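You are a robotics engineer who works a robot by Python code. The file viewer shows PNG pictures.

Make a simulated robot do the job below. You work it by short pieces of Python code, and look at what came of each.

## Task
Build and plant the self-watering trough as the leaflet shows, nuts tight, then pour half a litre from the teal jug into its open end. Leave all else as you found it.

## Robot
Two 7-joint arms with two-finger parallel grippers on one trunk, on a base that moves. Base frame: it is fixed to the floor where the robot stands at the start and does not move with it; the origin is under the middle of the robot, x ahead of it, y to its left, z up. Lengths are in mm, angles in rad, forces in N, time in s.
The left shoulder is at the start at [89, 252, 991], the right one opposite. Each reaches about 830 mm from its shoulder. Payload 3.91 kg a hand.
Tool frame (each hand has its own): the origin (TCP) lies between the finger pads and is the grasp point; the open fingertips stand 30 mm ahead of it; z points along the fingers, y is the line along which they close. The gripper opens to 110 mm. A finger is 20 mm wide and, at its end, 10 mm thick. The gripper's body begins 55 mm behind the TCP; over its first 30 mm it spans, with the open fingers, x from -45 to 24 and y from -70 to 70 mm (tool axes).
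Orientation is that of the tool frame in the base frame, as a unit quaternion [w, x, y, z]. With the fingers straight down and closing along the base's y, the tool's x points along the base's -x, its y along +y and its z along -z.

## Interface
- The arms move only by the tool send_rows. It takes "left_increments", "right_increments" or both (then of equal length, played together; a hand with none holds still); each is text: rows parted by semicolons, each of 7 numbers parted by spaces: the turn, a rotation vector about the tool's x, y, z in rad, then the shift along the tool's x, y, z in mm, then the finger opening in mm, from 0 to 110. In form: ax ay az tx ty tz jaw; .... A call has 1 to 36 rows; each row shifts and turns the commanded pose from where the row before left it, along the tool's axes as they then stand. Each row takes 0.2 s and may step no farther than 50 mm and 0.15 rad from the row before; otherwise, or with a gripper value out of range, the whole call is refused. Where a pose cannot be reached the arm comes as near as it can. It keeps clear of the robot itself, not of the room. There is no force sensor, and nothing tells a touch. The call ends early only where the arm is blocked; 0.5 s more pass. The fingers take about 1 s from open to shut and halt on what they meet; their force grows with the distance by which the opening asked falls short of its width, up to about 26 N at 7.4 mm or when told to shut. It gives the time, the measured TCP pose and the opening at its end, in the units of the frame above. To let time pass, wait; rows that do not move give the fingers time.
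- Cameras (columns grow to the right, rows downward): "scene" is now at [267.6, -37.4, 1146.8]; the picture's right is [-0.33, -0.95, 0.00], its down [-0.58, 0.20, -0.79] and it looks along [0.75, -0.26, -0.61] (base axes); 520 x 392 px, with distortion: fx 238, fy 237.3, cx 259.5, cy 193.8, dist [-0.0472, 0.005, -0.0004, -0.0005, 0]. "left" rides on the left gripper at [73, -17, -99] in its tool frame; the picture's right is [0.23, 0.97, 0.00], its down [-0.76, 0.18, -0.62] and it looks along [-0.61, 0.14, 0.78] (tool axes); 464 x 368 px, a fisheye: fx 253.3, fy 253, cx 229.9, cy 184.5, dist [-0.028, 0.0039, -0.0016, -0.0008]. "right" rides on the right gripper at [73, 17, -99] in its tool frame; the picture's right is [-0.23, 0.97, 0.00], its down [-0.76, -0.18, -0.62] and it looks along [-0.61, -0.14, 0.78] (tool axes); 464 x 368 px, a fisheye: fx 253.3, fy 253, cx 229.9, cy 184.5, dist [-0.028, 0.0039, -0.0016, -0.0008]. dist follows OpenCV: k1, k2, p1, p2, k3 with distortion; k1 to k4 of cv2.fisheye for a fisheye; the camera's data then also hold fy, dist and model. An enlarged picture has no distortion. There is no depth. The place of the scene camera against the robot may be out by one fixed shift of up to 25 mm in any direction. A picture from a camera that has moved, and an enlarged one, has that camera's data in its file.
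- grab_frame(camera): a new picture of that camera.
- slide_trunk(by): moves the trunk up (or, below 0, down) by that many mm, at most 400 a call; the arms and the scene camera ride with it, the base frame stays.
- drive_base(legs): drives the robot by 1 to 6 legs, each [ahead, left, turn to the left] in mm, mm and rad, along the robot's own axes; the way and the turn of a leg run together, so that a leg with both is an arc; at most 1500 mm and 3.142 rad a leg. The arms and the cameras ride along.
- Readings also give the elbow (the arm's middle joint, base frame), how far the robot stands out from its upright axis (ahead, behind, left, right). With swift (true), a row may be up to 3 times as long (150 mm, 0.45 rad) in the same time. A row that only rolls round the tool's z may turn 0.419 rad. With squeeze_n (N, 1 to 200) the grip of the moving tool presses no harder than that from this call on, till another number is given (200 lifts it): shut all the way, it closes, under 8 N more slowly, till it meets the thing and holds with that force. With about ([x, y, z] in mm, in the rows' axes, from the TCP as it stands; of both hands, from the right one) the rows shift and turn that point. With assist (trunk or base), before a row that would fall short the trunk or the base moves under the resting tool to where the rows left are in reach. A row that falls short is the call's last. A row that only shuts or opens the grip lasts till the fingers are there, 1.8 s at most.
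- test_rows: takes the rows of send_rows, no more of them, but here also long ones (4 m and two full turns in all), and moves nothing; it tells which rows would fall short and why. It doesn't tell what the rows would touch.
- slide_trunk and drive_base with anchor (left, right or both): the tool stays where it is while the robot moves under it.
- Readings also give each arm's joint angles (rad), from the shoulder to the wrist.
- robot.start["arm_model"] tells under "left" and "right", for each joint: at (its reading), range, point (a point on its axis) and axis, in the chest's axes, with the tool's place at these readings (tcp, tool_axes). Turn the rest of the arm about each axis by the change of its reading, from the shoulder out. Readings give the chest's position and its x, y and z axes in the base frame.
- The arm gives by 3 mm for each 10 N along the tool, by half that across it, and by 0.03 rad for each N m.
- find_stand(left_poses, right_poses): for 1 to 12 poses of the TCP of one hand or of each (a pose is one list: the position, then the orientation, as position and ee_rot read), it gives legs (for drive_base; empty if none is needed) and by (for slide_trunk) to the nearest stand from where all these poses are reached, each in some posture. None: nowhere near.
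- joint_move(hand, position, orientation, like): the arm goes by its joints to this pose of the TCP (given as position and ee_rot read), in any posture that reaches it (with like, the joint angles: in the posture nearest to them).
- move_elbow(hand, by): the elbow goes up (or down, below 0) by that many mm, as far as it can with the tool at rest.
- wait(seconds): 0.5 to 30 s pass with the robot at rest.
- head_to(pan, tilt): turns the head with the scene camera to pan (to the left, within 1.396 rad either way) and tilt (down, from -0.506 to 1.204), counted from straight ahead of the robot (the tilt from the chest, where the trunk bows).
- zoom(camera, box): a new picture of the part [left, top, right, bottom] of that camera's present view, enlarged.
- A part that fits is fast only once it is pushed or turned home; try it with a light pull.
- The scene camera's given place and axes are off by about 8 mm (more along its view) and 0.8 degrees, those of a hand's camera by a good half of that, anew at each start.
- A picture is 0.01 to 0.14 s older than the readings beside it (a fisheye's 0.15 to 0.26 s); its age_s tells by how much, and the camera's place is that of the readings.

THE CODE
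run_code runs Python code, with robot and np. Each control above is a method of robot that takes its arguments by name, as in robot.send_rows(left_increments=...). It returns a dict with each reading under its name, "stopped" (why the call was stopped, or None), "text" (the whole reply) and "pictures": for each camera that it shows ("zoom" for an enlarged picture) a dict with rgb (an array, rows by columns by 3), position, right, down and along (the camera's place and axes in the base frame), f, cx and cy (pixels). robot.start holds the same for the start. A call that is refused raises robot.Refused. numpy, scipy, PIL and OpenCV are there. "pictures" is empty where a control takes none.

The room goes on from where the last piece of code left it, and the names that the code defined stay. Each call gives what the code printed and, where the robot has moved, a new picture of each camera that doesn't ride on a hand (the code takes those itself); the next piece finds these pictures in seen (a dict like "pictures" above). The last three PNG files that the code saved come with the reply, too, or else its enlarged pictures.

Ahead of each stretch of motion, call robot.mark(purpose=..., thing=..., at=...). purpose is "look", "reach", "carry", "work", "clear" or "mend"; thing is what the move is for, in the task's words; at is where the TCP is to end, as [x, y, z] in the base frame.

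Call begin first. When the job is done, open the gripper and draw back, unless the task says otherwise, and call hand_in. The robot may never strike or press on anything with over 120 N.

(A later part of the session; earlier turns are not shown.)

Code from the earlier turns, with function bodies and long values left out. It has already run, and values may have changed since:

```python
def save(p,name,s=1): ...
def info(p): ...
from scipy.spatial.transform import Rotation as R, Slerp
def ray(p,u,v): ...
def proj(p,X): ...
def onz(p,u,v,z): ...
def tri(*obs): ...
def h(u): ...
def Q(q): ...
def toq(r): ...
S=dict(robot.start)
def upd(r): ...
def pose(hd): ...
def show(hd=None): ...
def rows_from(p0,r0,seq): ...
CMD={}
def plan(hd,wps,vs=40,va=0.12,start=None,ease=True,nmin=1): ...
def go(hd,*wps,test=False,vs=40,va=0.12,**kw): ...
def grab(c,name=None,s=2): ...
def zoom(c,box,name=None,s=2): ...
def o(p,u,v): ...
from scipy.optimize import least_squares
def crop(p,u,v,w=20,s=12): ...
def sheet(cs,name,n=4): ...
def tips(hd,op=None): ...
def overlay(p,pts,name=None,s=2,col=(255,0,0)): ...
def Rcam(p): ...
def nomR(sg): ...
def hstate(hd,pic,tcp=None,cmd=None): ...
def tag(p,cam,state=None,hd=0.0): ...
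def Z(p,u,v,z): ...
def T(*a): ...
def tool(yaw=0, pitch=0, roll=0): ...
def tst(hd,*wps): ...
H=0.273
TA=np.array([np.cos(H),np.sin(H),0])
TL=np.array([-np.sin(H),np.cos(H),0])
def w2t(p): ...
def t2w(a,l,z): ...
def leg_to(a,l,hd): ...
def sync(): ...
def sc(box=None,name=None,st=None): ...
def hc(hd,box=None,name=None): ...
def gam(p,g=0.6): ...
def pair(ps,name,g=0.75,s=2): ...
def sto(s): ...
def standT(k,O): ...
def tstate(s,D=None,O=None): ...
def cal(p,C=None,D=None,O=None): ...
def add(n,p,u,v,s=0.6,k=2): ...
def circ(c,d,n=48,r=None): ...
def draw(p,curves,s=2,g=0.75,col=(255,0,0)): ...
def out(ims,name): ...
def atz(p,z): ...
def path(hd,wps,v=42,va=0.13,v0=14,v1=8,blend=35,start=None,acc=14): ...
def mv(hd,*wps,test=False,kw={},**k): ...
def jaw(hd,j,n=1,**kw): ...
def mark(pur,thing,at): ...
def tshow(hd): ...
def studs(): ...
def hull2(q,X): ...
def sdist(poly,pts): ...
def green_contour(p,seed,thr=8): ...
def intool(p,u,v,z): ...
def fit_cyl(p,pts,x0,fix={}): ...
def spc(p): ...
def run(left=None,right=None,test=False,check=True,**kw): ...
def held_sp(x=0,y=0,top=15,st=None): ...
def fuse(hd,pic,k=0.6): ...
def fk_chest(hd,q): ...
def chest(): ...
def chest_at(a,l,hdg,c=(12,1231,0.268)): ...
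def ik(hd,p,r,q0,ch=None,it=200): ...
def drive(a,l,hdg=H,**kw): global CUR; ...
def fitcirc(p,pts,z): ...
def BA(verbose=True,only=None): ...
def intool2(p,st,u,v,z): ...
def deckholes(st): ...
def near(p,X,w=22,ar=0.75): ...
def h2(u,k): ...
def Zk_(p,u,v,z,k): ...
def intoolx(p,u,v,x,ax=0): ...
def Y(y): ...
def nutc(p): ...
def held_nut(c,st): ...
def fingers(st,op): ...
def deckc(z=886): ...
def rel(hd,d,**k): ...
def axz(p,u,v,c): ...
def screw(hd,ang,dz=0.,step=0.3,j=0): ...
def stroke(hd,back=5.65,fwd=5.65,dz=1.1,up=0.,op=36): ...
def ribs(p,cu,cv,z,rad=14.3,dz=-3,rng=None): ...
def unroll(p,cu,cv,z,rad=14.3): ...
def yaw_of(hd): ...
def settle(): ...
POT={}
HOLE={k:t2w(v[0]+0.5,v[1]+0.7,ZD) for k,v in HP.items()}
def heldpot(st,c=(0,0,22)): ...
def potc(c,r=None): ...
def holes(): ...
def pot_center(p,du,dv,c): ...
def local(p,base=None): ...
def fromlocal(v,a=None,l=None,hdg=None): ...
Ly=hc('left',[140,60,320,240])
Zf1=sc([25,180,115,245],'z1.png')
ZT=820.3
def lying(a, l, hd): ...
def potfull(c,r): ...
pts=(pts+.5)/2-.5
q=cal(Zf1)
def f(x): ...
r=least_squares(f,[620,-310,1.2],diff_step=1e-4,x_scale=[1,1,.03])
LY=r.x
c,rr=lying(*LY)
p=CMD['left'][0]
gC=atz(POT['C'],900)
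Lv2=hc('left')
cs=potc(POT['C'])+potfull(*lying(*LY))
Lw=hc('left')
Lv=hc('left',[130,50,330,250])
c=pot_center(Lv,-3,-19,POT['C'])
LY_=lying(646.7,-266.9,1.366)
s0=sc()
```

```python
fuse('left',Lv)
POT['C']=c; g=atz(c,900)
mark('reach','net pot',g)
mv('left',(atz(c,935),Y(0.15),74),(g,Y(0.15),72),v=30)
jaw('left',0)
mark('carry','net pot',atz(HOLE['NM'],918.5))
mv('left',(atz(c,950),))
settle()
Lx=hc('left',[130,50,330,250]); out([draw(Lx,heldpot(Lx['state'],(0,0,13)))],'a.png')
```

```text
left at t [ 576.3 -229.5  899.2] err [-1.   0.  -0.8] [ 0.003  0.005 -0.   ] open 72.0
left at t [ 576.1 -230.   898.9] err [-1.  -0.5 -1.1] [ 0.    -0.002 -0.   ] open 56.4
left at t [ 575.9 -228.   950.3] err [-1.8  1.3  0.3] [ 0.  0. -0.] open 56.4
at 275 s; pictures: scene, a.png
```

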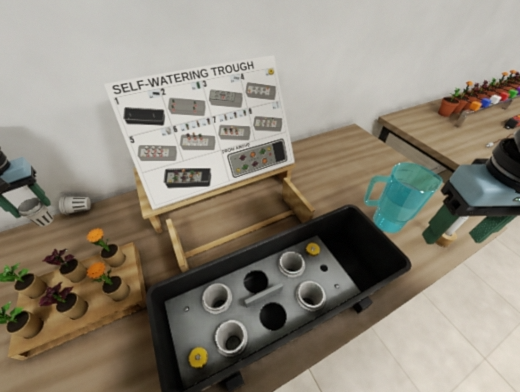

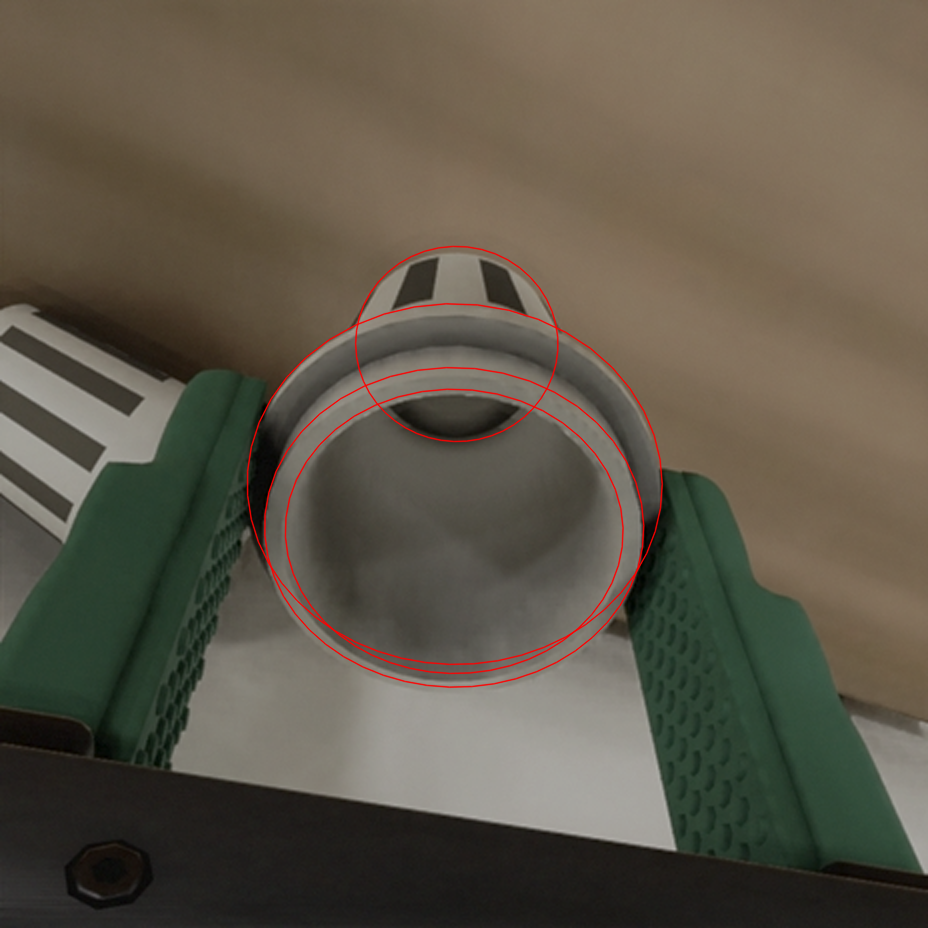

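```python
hN=HOLE['NM']+TA*0.8
mv('left',(t2w(560,-240,1075),Y(0.13)),(t2w(380,-370,1085),Y(0.1)),(atz(hN,1060),Y(0)),(atz(hN,980),Y(0)),v=45,blend=60)
settle()
Lx=hc('left',[130,50,330,250]); s0=sc(); Zx=sc(near(s0,atz(hN,915),45))
out([draw(Lx,heldpot(Lx['state'],(0,0,13))+holes()),draw(Zx,heldpot(Lx['state'],(0,0,13))+holes())],'a.png')
print(w2t(tstate(Lx['state'])[0]),w2t(hN))
```

```text
left at t [  94.3 -660.   981.6] err [0.4 1.4 1.6] [-0.002 -0.     0.004] open 56.4
[  93.493 -660.367  981.054] [  93.519 -661.202  887.5  ]
at 281 s; pictures: scene, a.png
```

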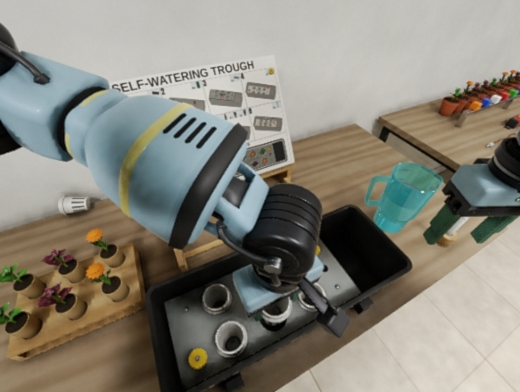

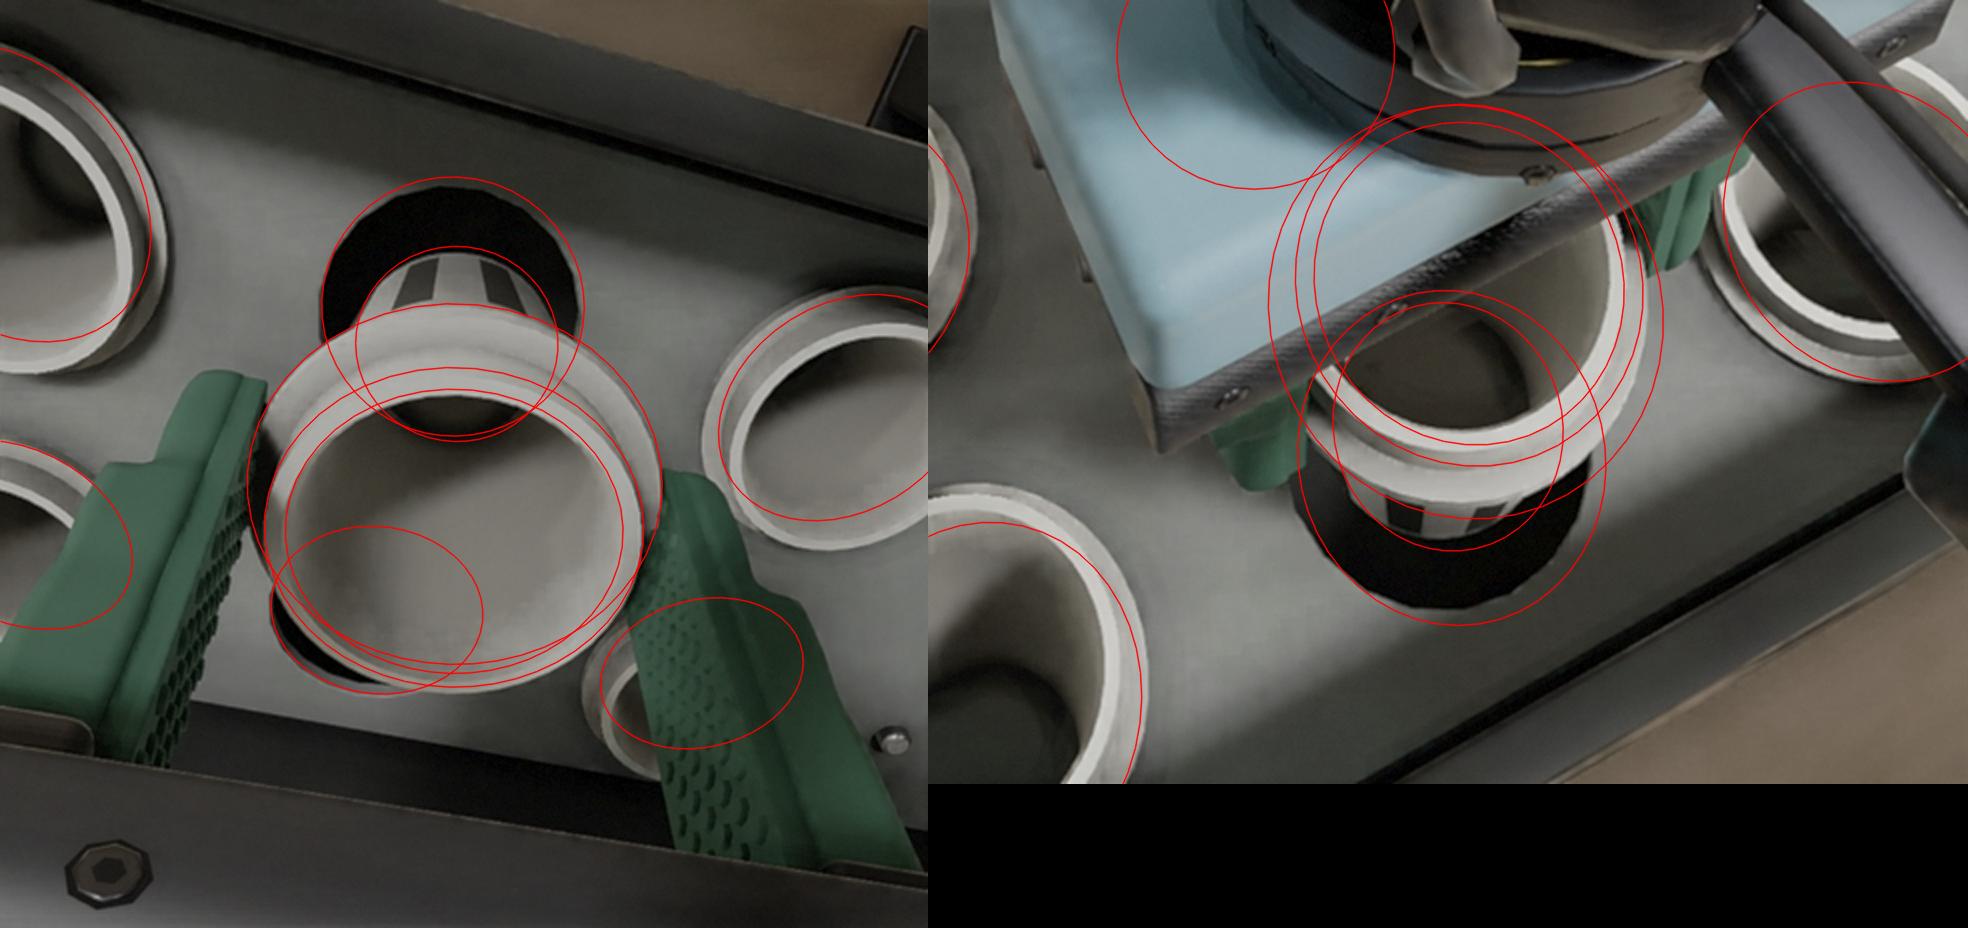

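```python
fuse('left',Lx)
hN=HOLE['NM']+TA*0.5+TL*0.2
mv('left',(atz(hN,945),Y(0)),(atz(hN,919),Y(0)),v=22,v1=5)
mark('clear','net pot',atz(hN,990))
jaw('left',67)
mv('left',(atz(hN,985),Y(0),70),v=40)
settle()
Lx=hc('left',[130,50,330,250]); s0=sc(); Zx=sc(near(s0,atz(hN,900),45))
cs=potc(atz(HOLE['NM'],900.5))[:3]+potc(atz(HOLE['NL'],900.5))[:3]+potc(atz(HOLE['NR'],900.5))[:3]
out([draw(Lx,cs),draw(Zx,cs)],'a.png')
```

```text
left at t [  90.8 -660.   918.7] err [-2.6  0.3 -0.3] [-0.002 -0.     0.006] open 56.4
left at t [  91.  -659.9  918.7] err [-2.5  0.5 -0.3] [-0.     0.002 -0.002] open 67.7
left at t [  90.6 -658.1  984.4] err [-3.3  2.1 -0.6] [-0.     0.002  0.002] open 69.6
at 284 s; pictures: scene, a.png
```

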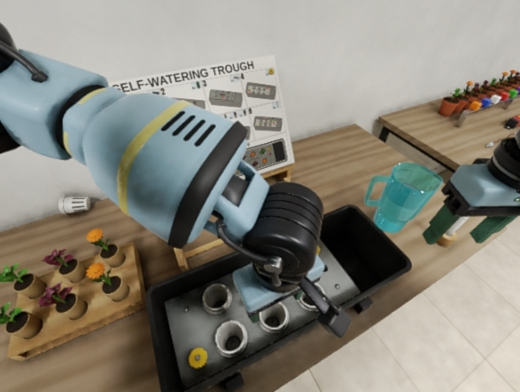

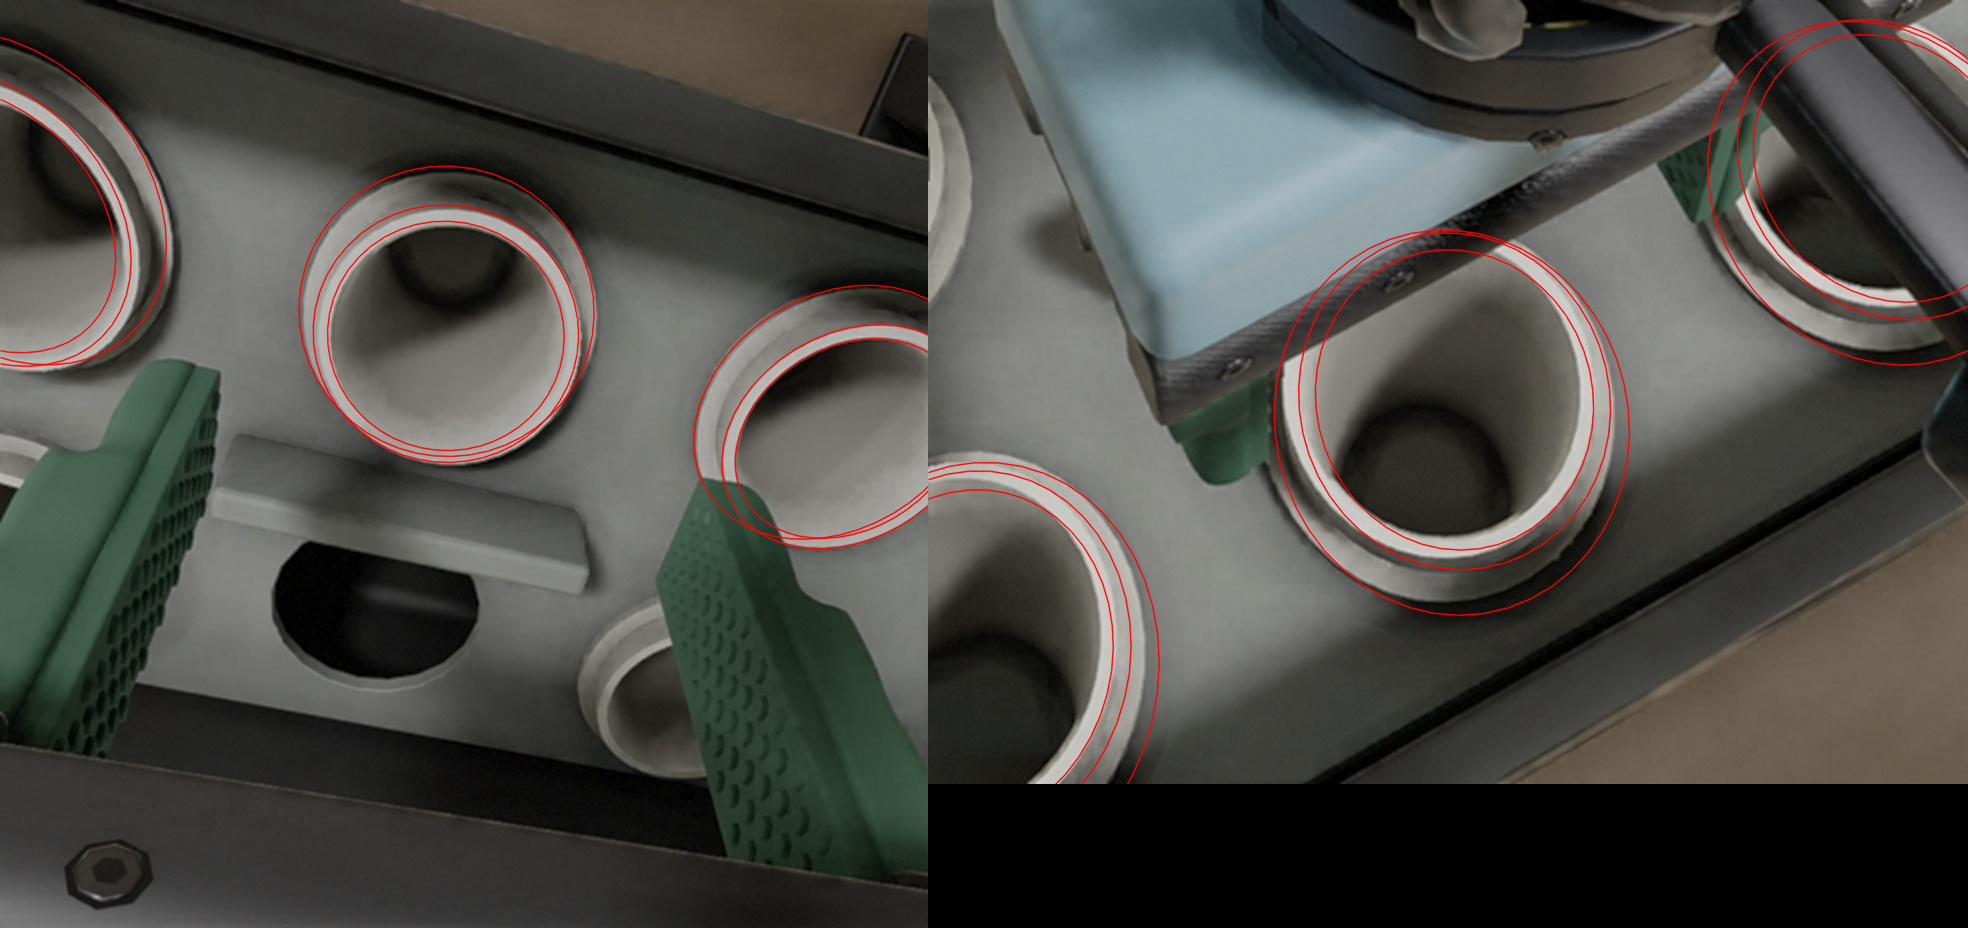

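```python
Zl=sc(near(s0,t2w(642,-288,845),22))
M,rP=lying(645,-267.5,1.366)
out([draw(Zl,potfull(M,rP)),draw(Lv,potfull(M,rP))],'a.png')
def axgrip(M,u,phi,past=12,dx=0):
    f=np.cross(u,[0,0,1]); f/=np.linalg.norm(f)   # forward, horizontal
    dn=np.cross(u,f)
    if dn[2]>0: dn=-dn
    z=dn*np.cos(phi)+f*np.sin(phi); x=np.cross(u,z)
    return M-33.25*u-(30-past)*z+dx*x, R.from_matrix(np.stack([x,u,z],1))
u=rP.apply([0,0,1])
def fingers(p,r,j):
    P=[]
    for s in(1,-1):
        for x in(-10,10):
            for t in(0,10): P.append(p+r.apply([x,s*(j/2+t),30]))
    return np.array([w2t(q) for q in P])
for phi in(0.4,0.6,0.8):
    p,r=axgrip(M,u,phi); F=fingers(p,r,82); print(phi,w2t(p),F[:,0].max(),F[:,2].min())
    print(tst('left',(t2w(400,-370,1080),Y(0)),(p-r.apply([0,0,80]),r),(p,r))[:300])
```

```text
0.4 [ 633.152 -290.076  861.424] 664.7104947853995 820.7463471690047
every row is in reach
0.6 [ 630.13  -289.113  859.733] 665.71942428721 820.1538990774656
every row is in reach
0.8 [ 627.529 -288.121  857.46 ] 666.1351268332443 820.1700082585426
every row is in reach
at 284 s; pictures: scene, a.png
```

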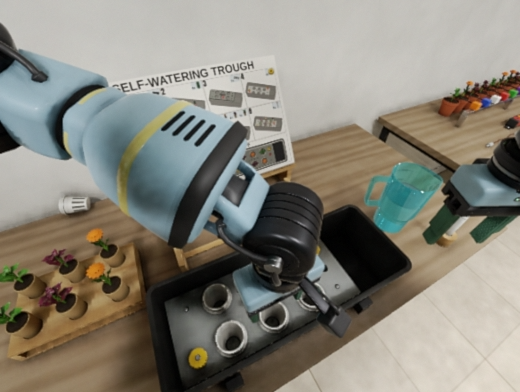

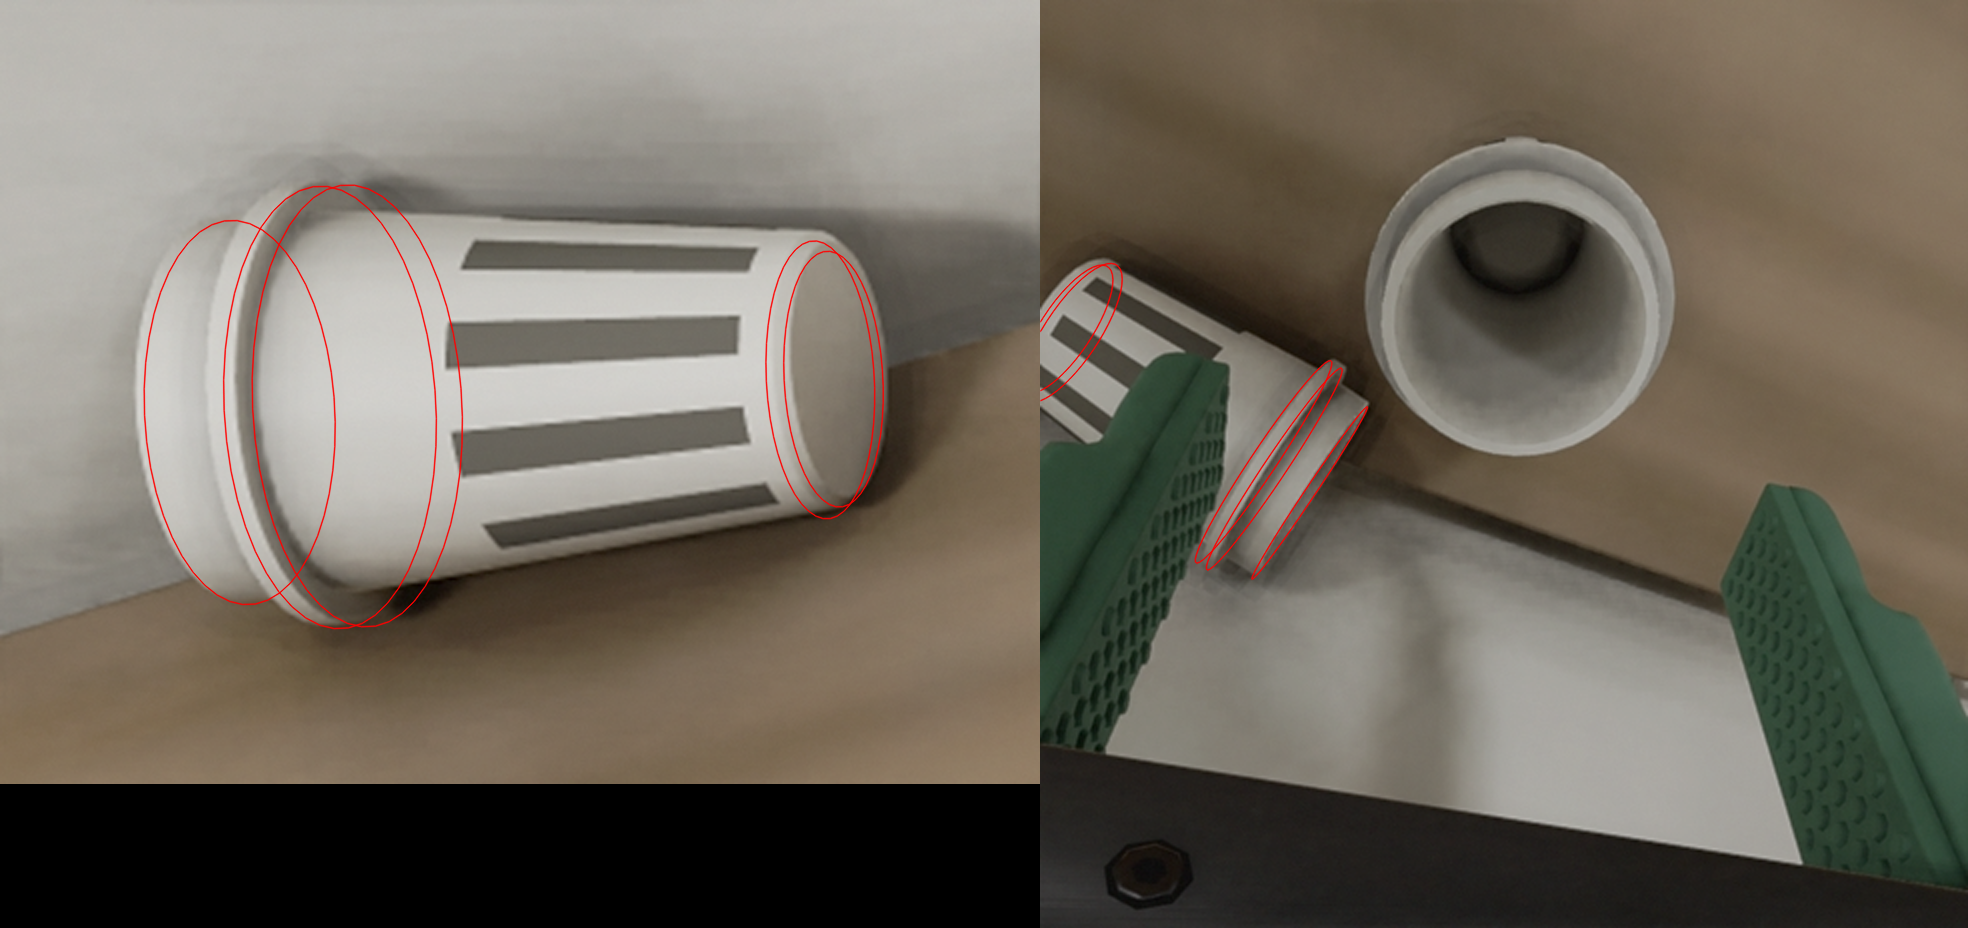

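```python
def flgrip(M,u,off=0.21,past=7):
    # tool comes from the mouth side, 'off' above the axis, camera on top
    s=np.cross([0,0,1],u); s/=np.linalg.norm(s); up=np.cross(u,s)
    z=-(u*np.cos(off)+up*np.sin(off)); x=up*np.cos(off)-u*np.sin(off); y=np.cross(z,x)
    return M-11.5*u-(30-past)*z, R.from_matrix(np.stack([x,y,z],1))
p,r=axgrip(M,u,0.45,11,-4); F=fingers(p,r,81); print(w2t(p),F[:,0].max(),F[:,2].min())
for (a,l,hd_) in [(540,-240,1.5),(540,-220,1.8),(520,-170,1.8),(520,-240,1.57)]:
    M2,r2=lying(a,l,hd_); u2=r2.apply([0,0,1]); p2,q2=axgrip(M2,u2,0.25,11,-4); p3,q3=flgrip(M2,u2)
    q=np.array(S['left_joint angles']); print('---',a,l,hd_)
    wps=[(t2w(400,-370,1060),Y(0)),(p-r.apply([0,0,80]),r),(p,r),(p2,q2),(p2+[0,0,90],q2),(p3-q3.apply([0,0,70]),q3),(p3,q3),(p3+[0,0,200],q3),(t2w(380,-370,1085),tool(H+0.8,0)),(atz(HOLE['FM'],920),tool(H,0.21))]
    print(tst('left',*wps)[:400])
    seq=path('left',wps,blend=1)
    for i,w in enumerate(seq):
        q,e,el=ik('left',w[0],w[1],q)
        if i%8==0: print(w2t(w[0]).round(),q.round(2),e,el)
```

```text
[ 635.361 -290.977  863.652] 667.914907535628 823.2292692489794
--- 540 -240 1.5
left hand would fall short: row 6, 7, 8 (row 6: the arm is stretched; short by 63.0 mm and 1.012 rad; another posture of the arm reaches the last pose; with assist the robot looks for a place from which the rows are in reach)
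[ 109. -646.  989.] [ 2.09  0.14 -1.96  2.06 -1.49  1.14 -0.84] 0.0 [ 275. -418. 1305.]
[ 344. -423. 1046.] [ 2.29  1.   -2.13  2.02 -1.41  1.33 -1.76] 0.0 [ 259. -135. 1306.]
[ 604. -296.  924.] [ 1.93  0.91 -2.23  1.22 -1.8   0.79 -2.41] 0.0 [ 284. -166. 1235.]
[ 538. -253.  946.] [ 2.03  1.04 -2.21  1.28 -1.47  1.11 -2.4 ] 0.0 [ 264. -127. 1249.]
[ 543. -198.  913.] [ 1.54  0.77 -2.37  0.12 -0.1   1.66 -2.68] 16.5 [ 283. -180. 1163.]
[ 542. -214.  860.] [ 1.25  0.79 -2.53  0.12  0.81  1.72 -2.24] 50.7 [ 256. -163. 1104.]
[ 493. -265. 1066.] [-0.54 -0.4  -1.19  0.03  1.94  1.55  3.  ] 989.3 [-284. -339. 1023.]
[ 362. -395. 1071.] [-1.15 -0.4  -1.9   0.03  1.38  2.01  3.  ] 926.7 [-357. -304. 1191.]
[ 190. -635.  935.] [-1.15 -0.4  -1.69  0.03  1.79  1.66  3.  ] 880.1 [-356. -306. 1185.]
--- 540 -220 1.8
left hand would fall short: row 6, 7 (row 6: the arm is stretched; short by 32.0 mm and 0.506 rad; another posture of the arm reaches the last pose; with assist the robot looks for a place from which the rows are in reach)
[ 109. -646.  989.] [ 2.09  0.14 -1.96  2.06 -1.49  1.14 -0.84] 0.0 [ 275. -418. 1305.]
[ 343. -424. 1046.] [ 2.29  1.   -2.13  2.02 -1.41  1.32 -1.75] 0.0 [ 260. -135. 1306.]
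[ 602. -297.  927.] [ 1.94  0.92 -2.23  1.23 -1.8   0.8  -2.41] 0.0 [ 283. -164. 1236.]
[ 545. -243.  953.] [ 2.05  1.01 -2.25  1.32 -1.63  1.15 -2.12] 0.0 [ 268. -135. 1256.]
[ 533. -190.  920.] [ 1.7   1.09 -1.96  0.76 -0.74  1.27 -2.31] 0.0 [ 256. -115. 1195.]
[ 521. -138.  886.] [ 1.19  0.92 -2.52  0.12  0.96  1.65 -2.16] 16.1 [ 237. -121. 1112.]
[ 516. -220. 1062.] [-1.15 -0.4  -1.84  0.03  1.64  2.01  3.  ] 1081.7 [-357. -305. 1189.]
[ 409. -338. 1080.] [-1.15 -0.4  -2.    0.03  1.53  1.36  3.  ] 1093.9 [-357. -303. 1193.]
[ 251. -550.  983.] [-1.15 -0.4  -2.25  0.03  1.6   1.95  3.  ] 841.2 [-358. -298. 1200.]
--- 520 -170 1.8
left hand would fall short: row 6, 7, 8 (row 6: the arm is stretched; short by 40.0 mm and 0.628 rad; another posture of the arm reaches the last pose; with assist the robot looks for a place from which the rows are in reach)
[ 109. -646.  989.] [ 2.09  0.14 -1.96  2.06 -1.49  1.14 -0.84] 0.0 [ 275. -418. 1305.]
[ 343. -424. 1046.] [ 2.29  1.   -2.13  2.02 -1.41  1.32 -1.75] 0.0 [ 260. -135. 1306.]
[ 602. -297.  927.] [ 1.94  0.92 -2.23  1.23 -1.8   0.8  -2.41] 0.0 [ 283. -164. 1236.]
[ 525. -193.  953.] [ 2.11  1.16 -2.27  1.41 -1.7   1.15 -2.16] 0.0 [ 242.  -93. 1254.]
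[ 513. -140.  920.] [ 1.73  1.18 -2.04  0.77 -0.69  1.29 -2.4 ] 0.0 [ 240.  -91. 1201.]
[501. -88. 886.] [ 1.23  1.04 -2.57  0.26  0.97  1.68 -2.26] 26.6 [ 209. -110. 1076.]
[ 499. -177. 1062.] [ 2.43  1.43 -2.57  1.12 -0.22  1.24 -1.81] 0.2 [ 177.  -27. 1245.]
[ 405. -329. 1080.] [ 2.71  1.19 -2.57  1.82 -1.13  1.22 -1.32] 0.1 [ 204.  -67. 1322.]
[ 251. -550.  983.] [ 2.36  0.37 -2.38  2.11 -1.51  0.9  -0.83] 0.0 [ 274. -325. 1373.]
--- 520 -240 1.57
left hand would fall short: row 6, 7, 8 (row 6: the arm is stretched; short by 44.0 mm and 0.698 rad; another posture of the arm reaches the last pose; with assist the robot looks for a place from which the rows are in reach)
[ 109. -646.  989.] [ 2.09  0.14 -1.96  2.06 -1.49  1.14 -0.84] 0.0 [ 275. -418. 1305.]
[ 343. -424. 1046.] [ 2.29  0.99 -2.13  2.02 -1.41  1.32 -1.75] 0.0 [ 260. -136. 1306.]
[ 602. -297.  927.] [ 1.94  0.92 -2.23  1.24 -1.8   0.8  -2.4 ] 0.0 [ 283. -164. 1237.]
[ 519. -256.  949.] [ 2.08  1.08 -2.24  1.42 -1.58  1.11 -2.25] 0.0 [ 257. -115. 1256.]
[ 520. -202.  915.] [ 1.65  1.02 -1.98  0.62 -0.61  1.41 -2.49] 0.1 [ 266. -135. 1183.]
[ 520. -190.  871.] [ 1.24  0.84 -2.52  0.13  0.84  1.72 -2.23] 29.9 [ 250. -146. 1108.]
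[ 487. -254. 1065.] [-1.13 -0.4  -1.49  0.03  1.8   1.92  3.  ] 1054.7 [-355. -307. 1175.]
[ 382. -368. 1085.] [-1.14 -0.4  -1.51  0.03  1.83  1.81  3.  ] 980.8 [-355. -307. 1178.]
[ 207. -611.  949.] [-1.15 -0.4  -1.88  0.03  1.69  1.88  3.  ] 834.1 [-357. -305. 1190.]
at 284 s; pictures: scene
```

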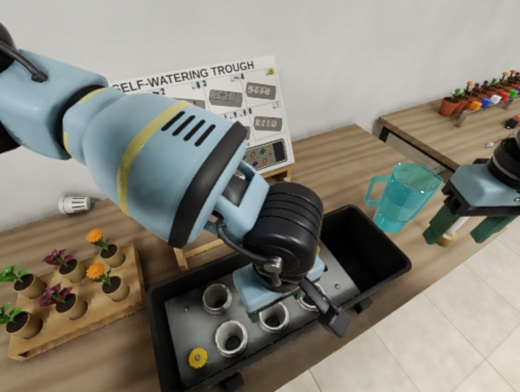

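```python
for (a,l,hd_,off) in [(500,-150,2.2,.3),(490,-140,2.4,.3),(450,-100,2.4,.25),(150,-270,1.57,.21),(140,-250,1.8,.21)]:
    M2,r2=lying(a,l,hd_); u2=r2.apply([0,0,1]); p2,q2=axgrip(M2,u2,0.1,11,-4); p3,q3=flgrip(M2,u2,off)
    q=np.array(S['left_joint angles']); print('---',a,l,hd_)
    wps=[(t2w(400,-370,1060),Y(0)),(p-r.apply([0,0,80]),r),(p,r),(p2,q2),(p2+[0,0,90],q2),(p3-q3.apply([0,0,70]),q3),(p3,q3),(p3+[0,0,200],tool(H+hd_,-0.5)),(t2w(min(a,380),-370,1085),tool(H+0.8,0)),(atz(HOLE['FM'],920),tool(H,off))]
    print(tst('left',*wps)[:400])
    p0=None
    for k,w in enumerate(wps):
        st=CMD['left'] if k==0 else (wps[k-1][0],wps[k-1][1],70)
        for x in path('left',[w],start=st): q,e,el=ik('left',x[0],x[1],q)
        if k>2: print(k,w2t(w[0]).round(),q.round(2),e,el)
```

```text
--- 500 -150 2.2
every row is in reach
3 [ 516. -169.  864.] [ 1.81  1.02 -2.22  1.06 -1.42  1.12 -2.02] 0.1 [ 268. -134. 1208.]
4 [ 516. -169.  954.] [ 2.04  1.11 -2.22  1.21 -1.49  1.32 -2.  ] 0.1 [ 252. -106. 1248.]
5 [452. -84. 893.] [ 1.46  1.54 -2.14  1.17  0.47  0.89 -2.28] 0.0 [ 143.   -5. 1202.]
6 [ 488. -134.  860.] [ 1.41  1.37 -2.15  1.08  0.61  0.84 -2.34] 0.2 [ 184.  -37. 1177.]
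7 [ 488. -134. 1060.] [ 1.99  1.62 -1.73  1.47 -1.26  1.18 -0.7 ] 0.0 [ 132.    3. 1227.]
8 [ 380. -370. 1085.] [ 2.05  1.17 -1.7   1.93 -1.47  1.61 -1.14] 0.1 [ 242.  -94. 1260.]
9 [ 170. -663.  920.] [ 1.76  0.14 -1.9   1.92 -1.99  1.48 -0.82] 0.3 [ 281. -421. 1196.]
--- 490 -140 2.4
every row is in reach
3 [ 510. -155.  864.] [ 1.8   1.03 -2.21  1.04 -1.39  1.15 -1.88] 0.1 [ 265. -129. 1206.]
4 [ 510. -155.  954.] [ 2.03  1.13 -2.21  1.18 -1.46  1.35 -1.85] 0.1 [ 249. -102. 1246.]
5 [430. -85. 893.] [ 2.06  1.77 -2.56  1.43  0.35  0.57 -2.23] 0.0 [  80.   23. 1194.]
6 [ 475. -126.  860.] [ 1.77  1.43 -2.56  1.3   0.98  0.68 -2.59] 0.0 [ 172.  -24. 1201.]
7 [ 475. -126. 1060.] [ 1.72  1.7  -1.49  1.6  -1.35  1.09 -0.44] 0.0 [ 109.   14. 1233.]
8 [ 380. -370. 1085.] [ 1.82  1.17 -1.43  1.93 -1.52  1.7  -1.13] 0.1 [ 245.  -96. 1233.]
9 [ 170. -663.  920.] [ 1.6   0.18 -1.76  1.92 -2.09  1.62 -0.89] 0.2 [ 279. -406. 1151.]
--- 450 -100 2.4
every row is in reach
3 [ 470. -115.  864.] [ 1.87  1.2  -2.27  1.23 -1.48  1.12 -1.84] 0.1 [ 234.  -82. 1217.]
4 [ 470. -115.  954.] [ 2.11  1.31 -2.23  1.36 -1.57  1.37 -1.83] 0.1 [ 210.  -55. 1242.]
5 [388. -43. 889.] [ 2.36  2.08 -2.56  1.38 -0.25  0.71 -1.9 ] 0.2 [   3.   27. 1133.]
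6 [435. -86. 859.] [ 2.96  2.36 -2.57  1.3  -1.1   0.89 -1.44] 0.2 [  16.  -39. 1015.]
7 [ 435.  -86. 1059.] [ 2.35  1.87 -1.94  1.67 -1.47  1.28 -0.49] 0.0 [  66.   26. 1184.]
8 [ 380. -370. 1085.] [ 2.27  1.14 -1.98  1.93 -1.4   1.51 -1.15] 0.1 [ 239.  -96. 1289.]
9 [ 170. -663.  920.] [ 1.9   0.1  -2.03  1.91 -1.85  1.29 -0.8 ] 0.0 [ 277. -433. 1241.]
--- 150 -270 1.57
left hand would fall short: row 4, 5, 6, 8, 9, 10 (row 4: joint 4 at its end (1 is at the shoulder); short by 25.0 mm and 0.017 rad; another posture of the arm reaches the last pose; with assist the robot looks for a place from which the rows are in reach)
3 [ 152. -295.  864.] [ 1.8   1.19 -2.47  2.51 -2.41  1.34 -1.12] 17.7 [ 233.  -82. 1203.]
4 [ 152. -295.  954.] [ 2.09  1.43 -2.38  2.51 -2.11  1.56 -1.32] 84.8 [ 180.  -29. 1226.]
5 [ 150. -184.  886.] [ 2.25  2.47 -2.47  1.87 -0.87  1.28 -1.94] 0.0 [-122.    3. 1105.]
6 [ 150. -249.  858.] [ 2.43  2.57 -2.57  1.96 -1.09  1.24 -1.8 ] 15.3 [-127.  -26. 1054.]
7 [ 150. -249. 1058.] [ 2.01  2.33 -1.68  2.51 -1.25  1.35 -0.83] 41.7 [ -93.   33. 1188.]
8 [ 150. -370. 1085.] [ 2.    1.29 -1.51  2.51 -1.34  1.62 -0.46] 59.4 [ 218.  -64. 1252.]
9 [ 170. -663.  920.] [ 1.71  0.18 -1.84  1.9  -1.95  1.47 -0.9 ] 0.2 [ 285. -406. 1182.]
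--- 140 -250 1.8
left hand would fall short: row 4, 5, 6, 8, 9, 10 (row 4: joint 4 at its end (1 is at the shoulder); short by 23.0 mm and 0.035 rad; another posture of the arm reaches the last pose; with assist the robot looks for a place from which the rows are in reach)
3 [ 148. -274.  864.] [ 1.82  1.29 -2.49  2.51 -2.38  1.33 -1.01] 16.7 [ 210.  -56. 1205.]
4 [ 148. -274.  954.] [ 2.09  1.56 -2.36  2.51 -2.09  1.6  -1.22] 81.3 [ 145.   -5. 1215.]
5 [ 121. -167.  886.] [ 2.07  2.57 -2.45  1.93 -0.73  1.11 -2.04] 0.1 [-169.   -3. 1142.]
6 [ 135. -229.  858.] [ 2.22  2.57 -2.57  2.   -0.9   0.97 -1.93] 16.8 [-156.  -12. 1101.]
7 [ 135. -229. 1058.] [ 1.46  2.54 -1.48  2.51 -1.13  0.91 -0.94] 72.6 [-146.    5. 1324.]
8 [ 140. -370. 1085.] [ 1.26  1.14 -0.71  2.51 -1.35  1.91 -0.35] 56.0 [ 233.  -90. 1165.]
9 [ 170. -663.  920.] [ 1.35  0.22 -1.49  1.9  -2.2   1.8  -1.08] 0.2 [ 260. -383. 1081.]
at 284 s; pictures: scene
```

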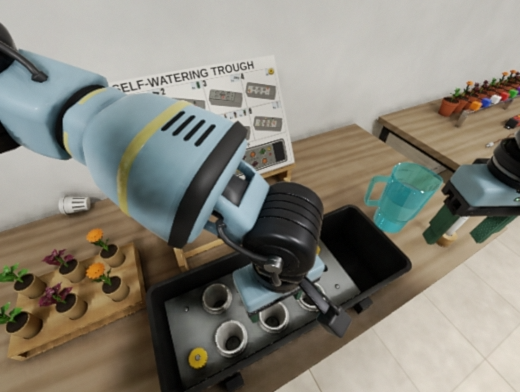

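```python
pg,rg_=axgrip(M,u,0.45,11,-4)
mark('mend','fallen net pot',pg)
mv('left',(atz(CMD['left'][0],1030),Y(0)),(t2w(380,-380,1065),tool(H-0.05,0.2),82),(pg-rg_.apply([0,0,150]),rg_,82),(pg-rg_.apply([0,0,62]),rg_,82),v=48,blend=60)
settle()
Ly=hc('left',[130,50,330,250]); s0=sc(); Zl=sc(near(s0,t2w(630,-288,870),34))
def fingc(p,r,j):
    return [np.array([p+r.apply([x,s*(j/2+t),30]) for x,t in[(-10,0),(10,0),(10,10),(-10,10),(-10,0)]]) for s in(1,-1)]
out([draw(Ly,potfull(M,rP)),draw(Zl,potfull(M,rP)+fingc(*tstate(Ly['state']),82))],'a.png')
```

```text
left at t [ 605.6 -294.7  917.5] err [-1.5  0.9 -1. ] [ 0.002 -0.    -0.001] open 81.3
at 289 s; pictures: scene, a.png
```

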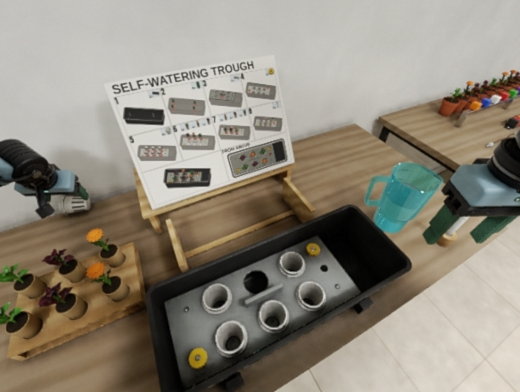

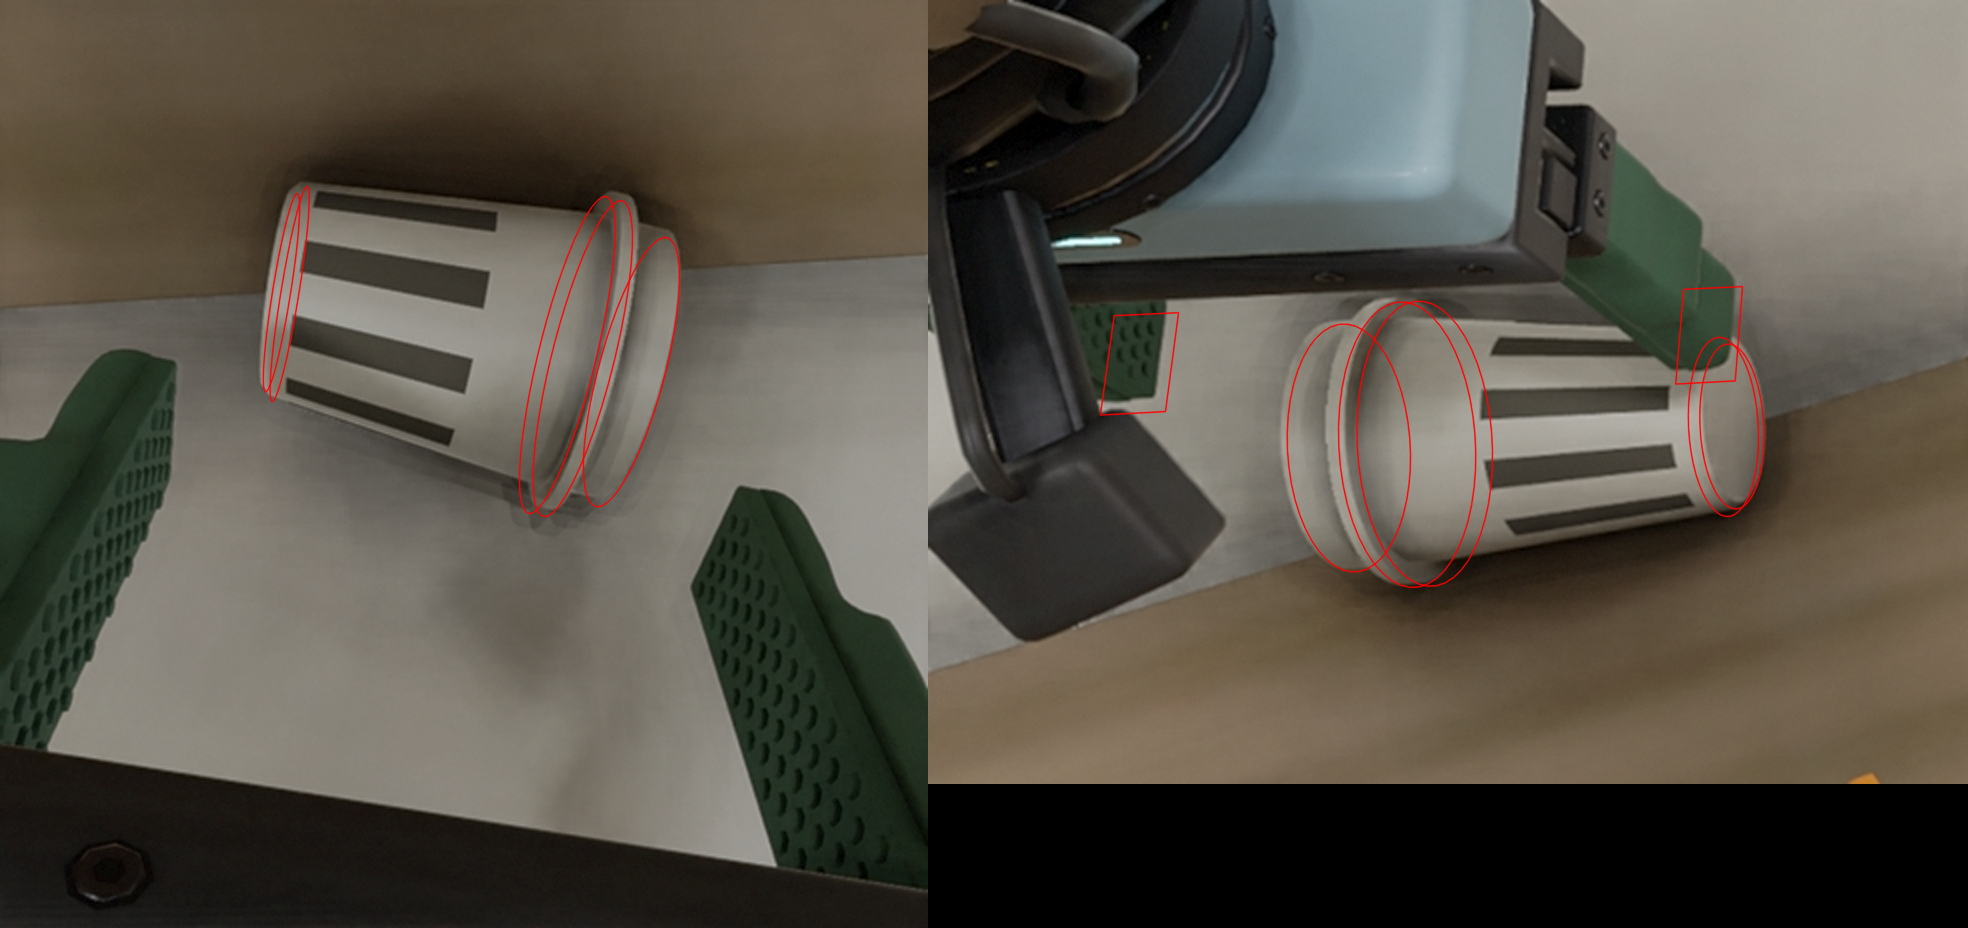

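```python
fuse('left',Ly)
mv('left',(pg-rg_.apply([0,0,30]),rg_,80),(pg,rg_,79),v=22,v1=5)
jaw('left',0,squeeze_n=12)
mv('left',(pg-rg_.apply([0,0,28]),rg_),v=20)
settle()
Ly=hc('left',[130,50,330,250]); s0=sc(); Zl=sc(near(s0,t2w(630,-288,870),34))
Mt=rg_.inv().apply(M-pg); rt=rg_.inv()*rP
tp,tr=tstate(Ly['state'])
out([draw(Ly,potfull(tp+tr.apply(Mt),tr*rt)),draw(Zl,potfull(tp+tr.apply(Mt),tr*rt))],'a.png')
```

```text
left at t [ 635.4 -289.9  864.6] err [-0.3  1.   0.9] [ 0.001  0.004 -0.003] open 79.6
left at t [ 635.1 -290.2  864.2] err [-0.5  0.7  0.5] [ 0.002 -0.    -0.001] open 67.7
left at t [ 621.6 -292.5  887.4] err [-1.   0.4 -1. ] [ 0.002 -0.    -0.001] open 67.7
at 292 s; pictures: scene, a.png
```

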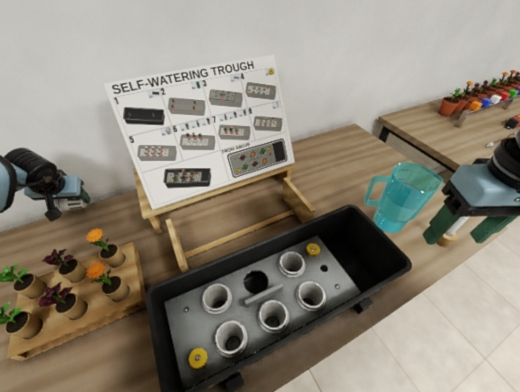

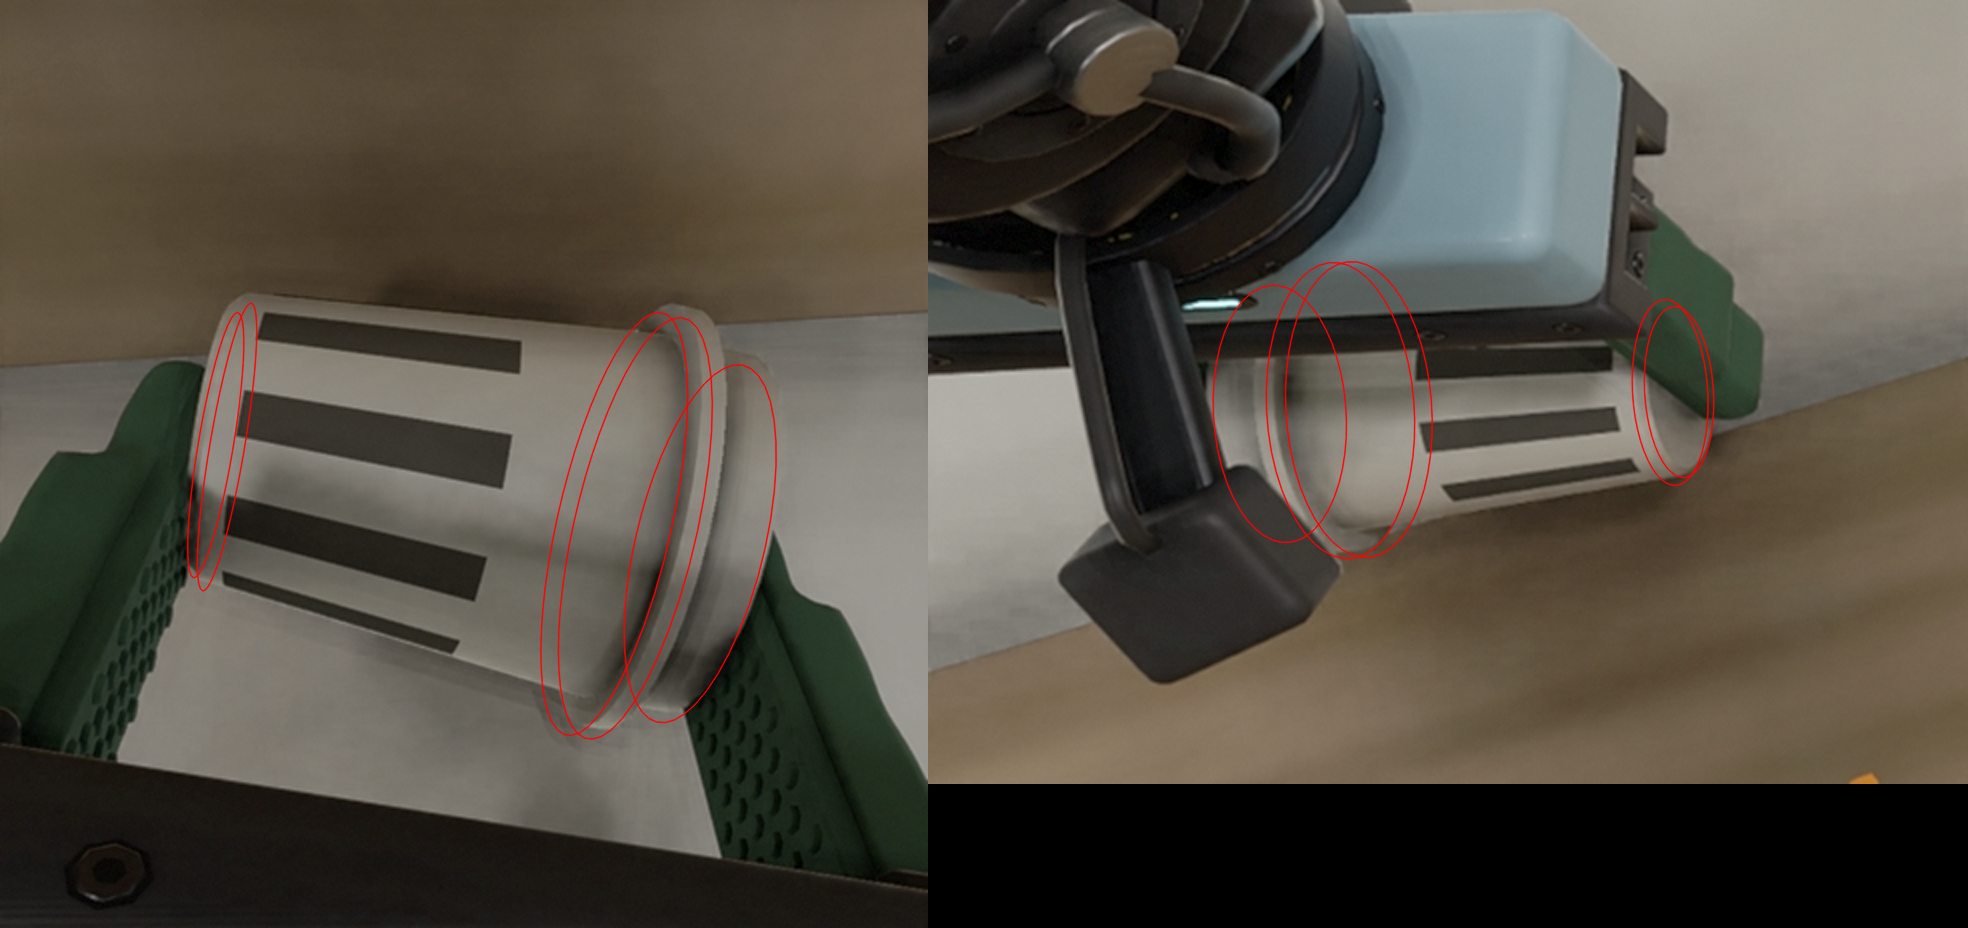

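```python
fuse('left',Ly)
M2,r2=lying(500,-150,2.2); u2=r2.apply([0,0,1]); p2,q2=axgrip(M2,u2,0.15,11,-4.5); p3,q3=flgrip(M2,u2,0.3)
p2=p2+[0,0,0.8]
mark('mend','fallen net pot',p2)
mv('left',(p2+[0,0,30],q2),(p2,q2),v=32,v1=4,blend=25)
jaw('left',80,squeeze_n=200)
mv('left',(p2+[0,0,75],q2,80),(p3-q3.apply([0,0,85])+[0,0,25],q3,76),(p3-q3.apply([0,0,58]),q3,76),v=40,va=0.145,blend=30)
settle()
Ly=hc('left',[130,50,330,250]); s0=sc(); 
out([draw(Ly,potfull(M2,r2)),draw(s0,potfull(M2,r2))],'a.png'); tshow('left')
```

```text
left at t [ 515.5 -169.2  866. ] err [-0.6 -0.1  0.9] [-0.    -0.002  0.003] open 67.7
left at t [ 515.5 -169.2  866. ] err [-0.6 -0.1  0.9] [ 0.002 -0.003  0.002] open 79.8
left at t [460.2 -94.9 888.7] err [ 2.8 -1.9  1.1] [-0.004 -0.003  0.003] open 76.7
left t [460.063 -94.856 888.9  ] q [1.395, 1.501, -2.089, 1.14, 0.483, 0.878, -2.281] elbow [ 152.695  -10.976 1200.2  ] [0.698, -5.236]
at 300 s; pictures: scene, a.png
```

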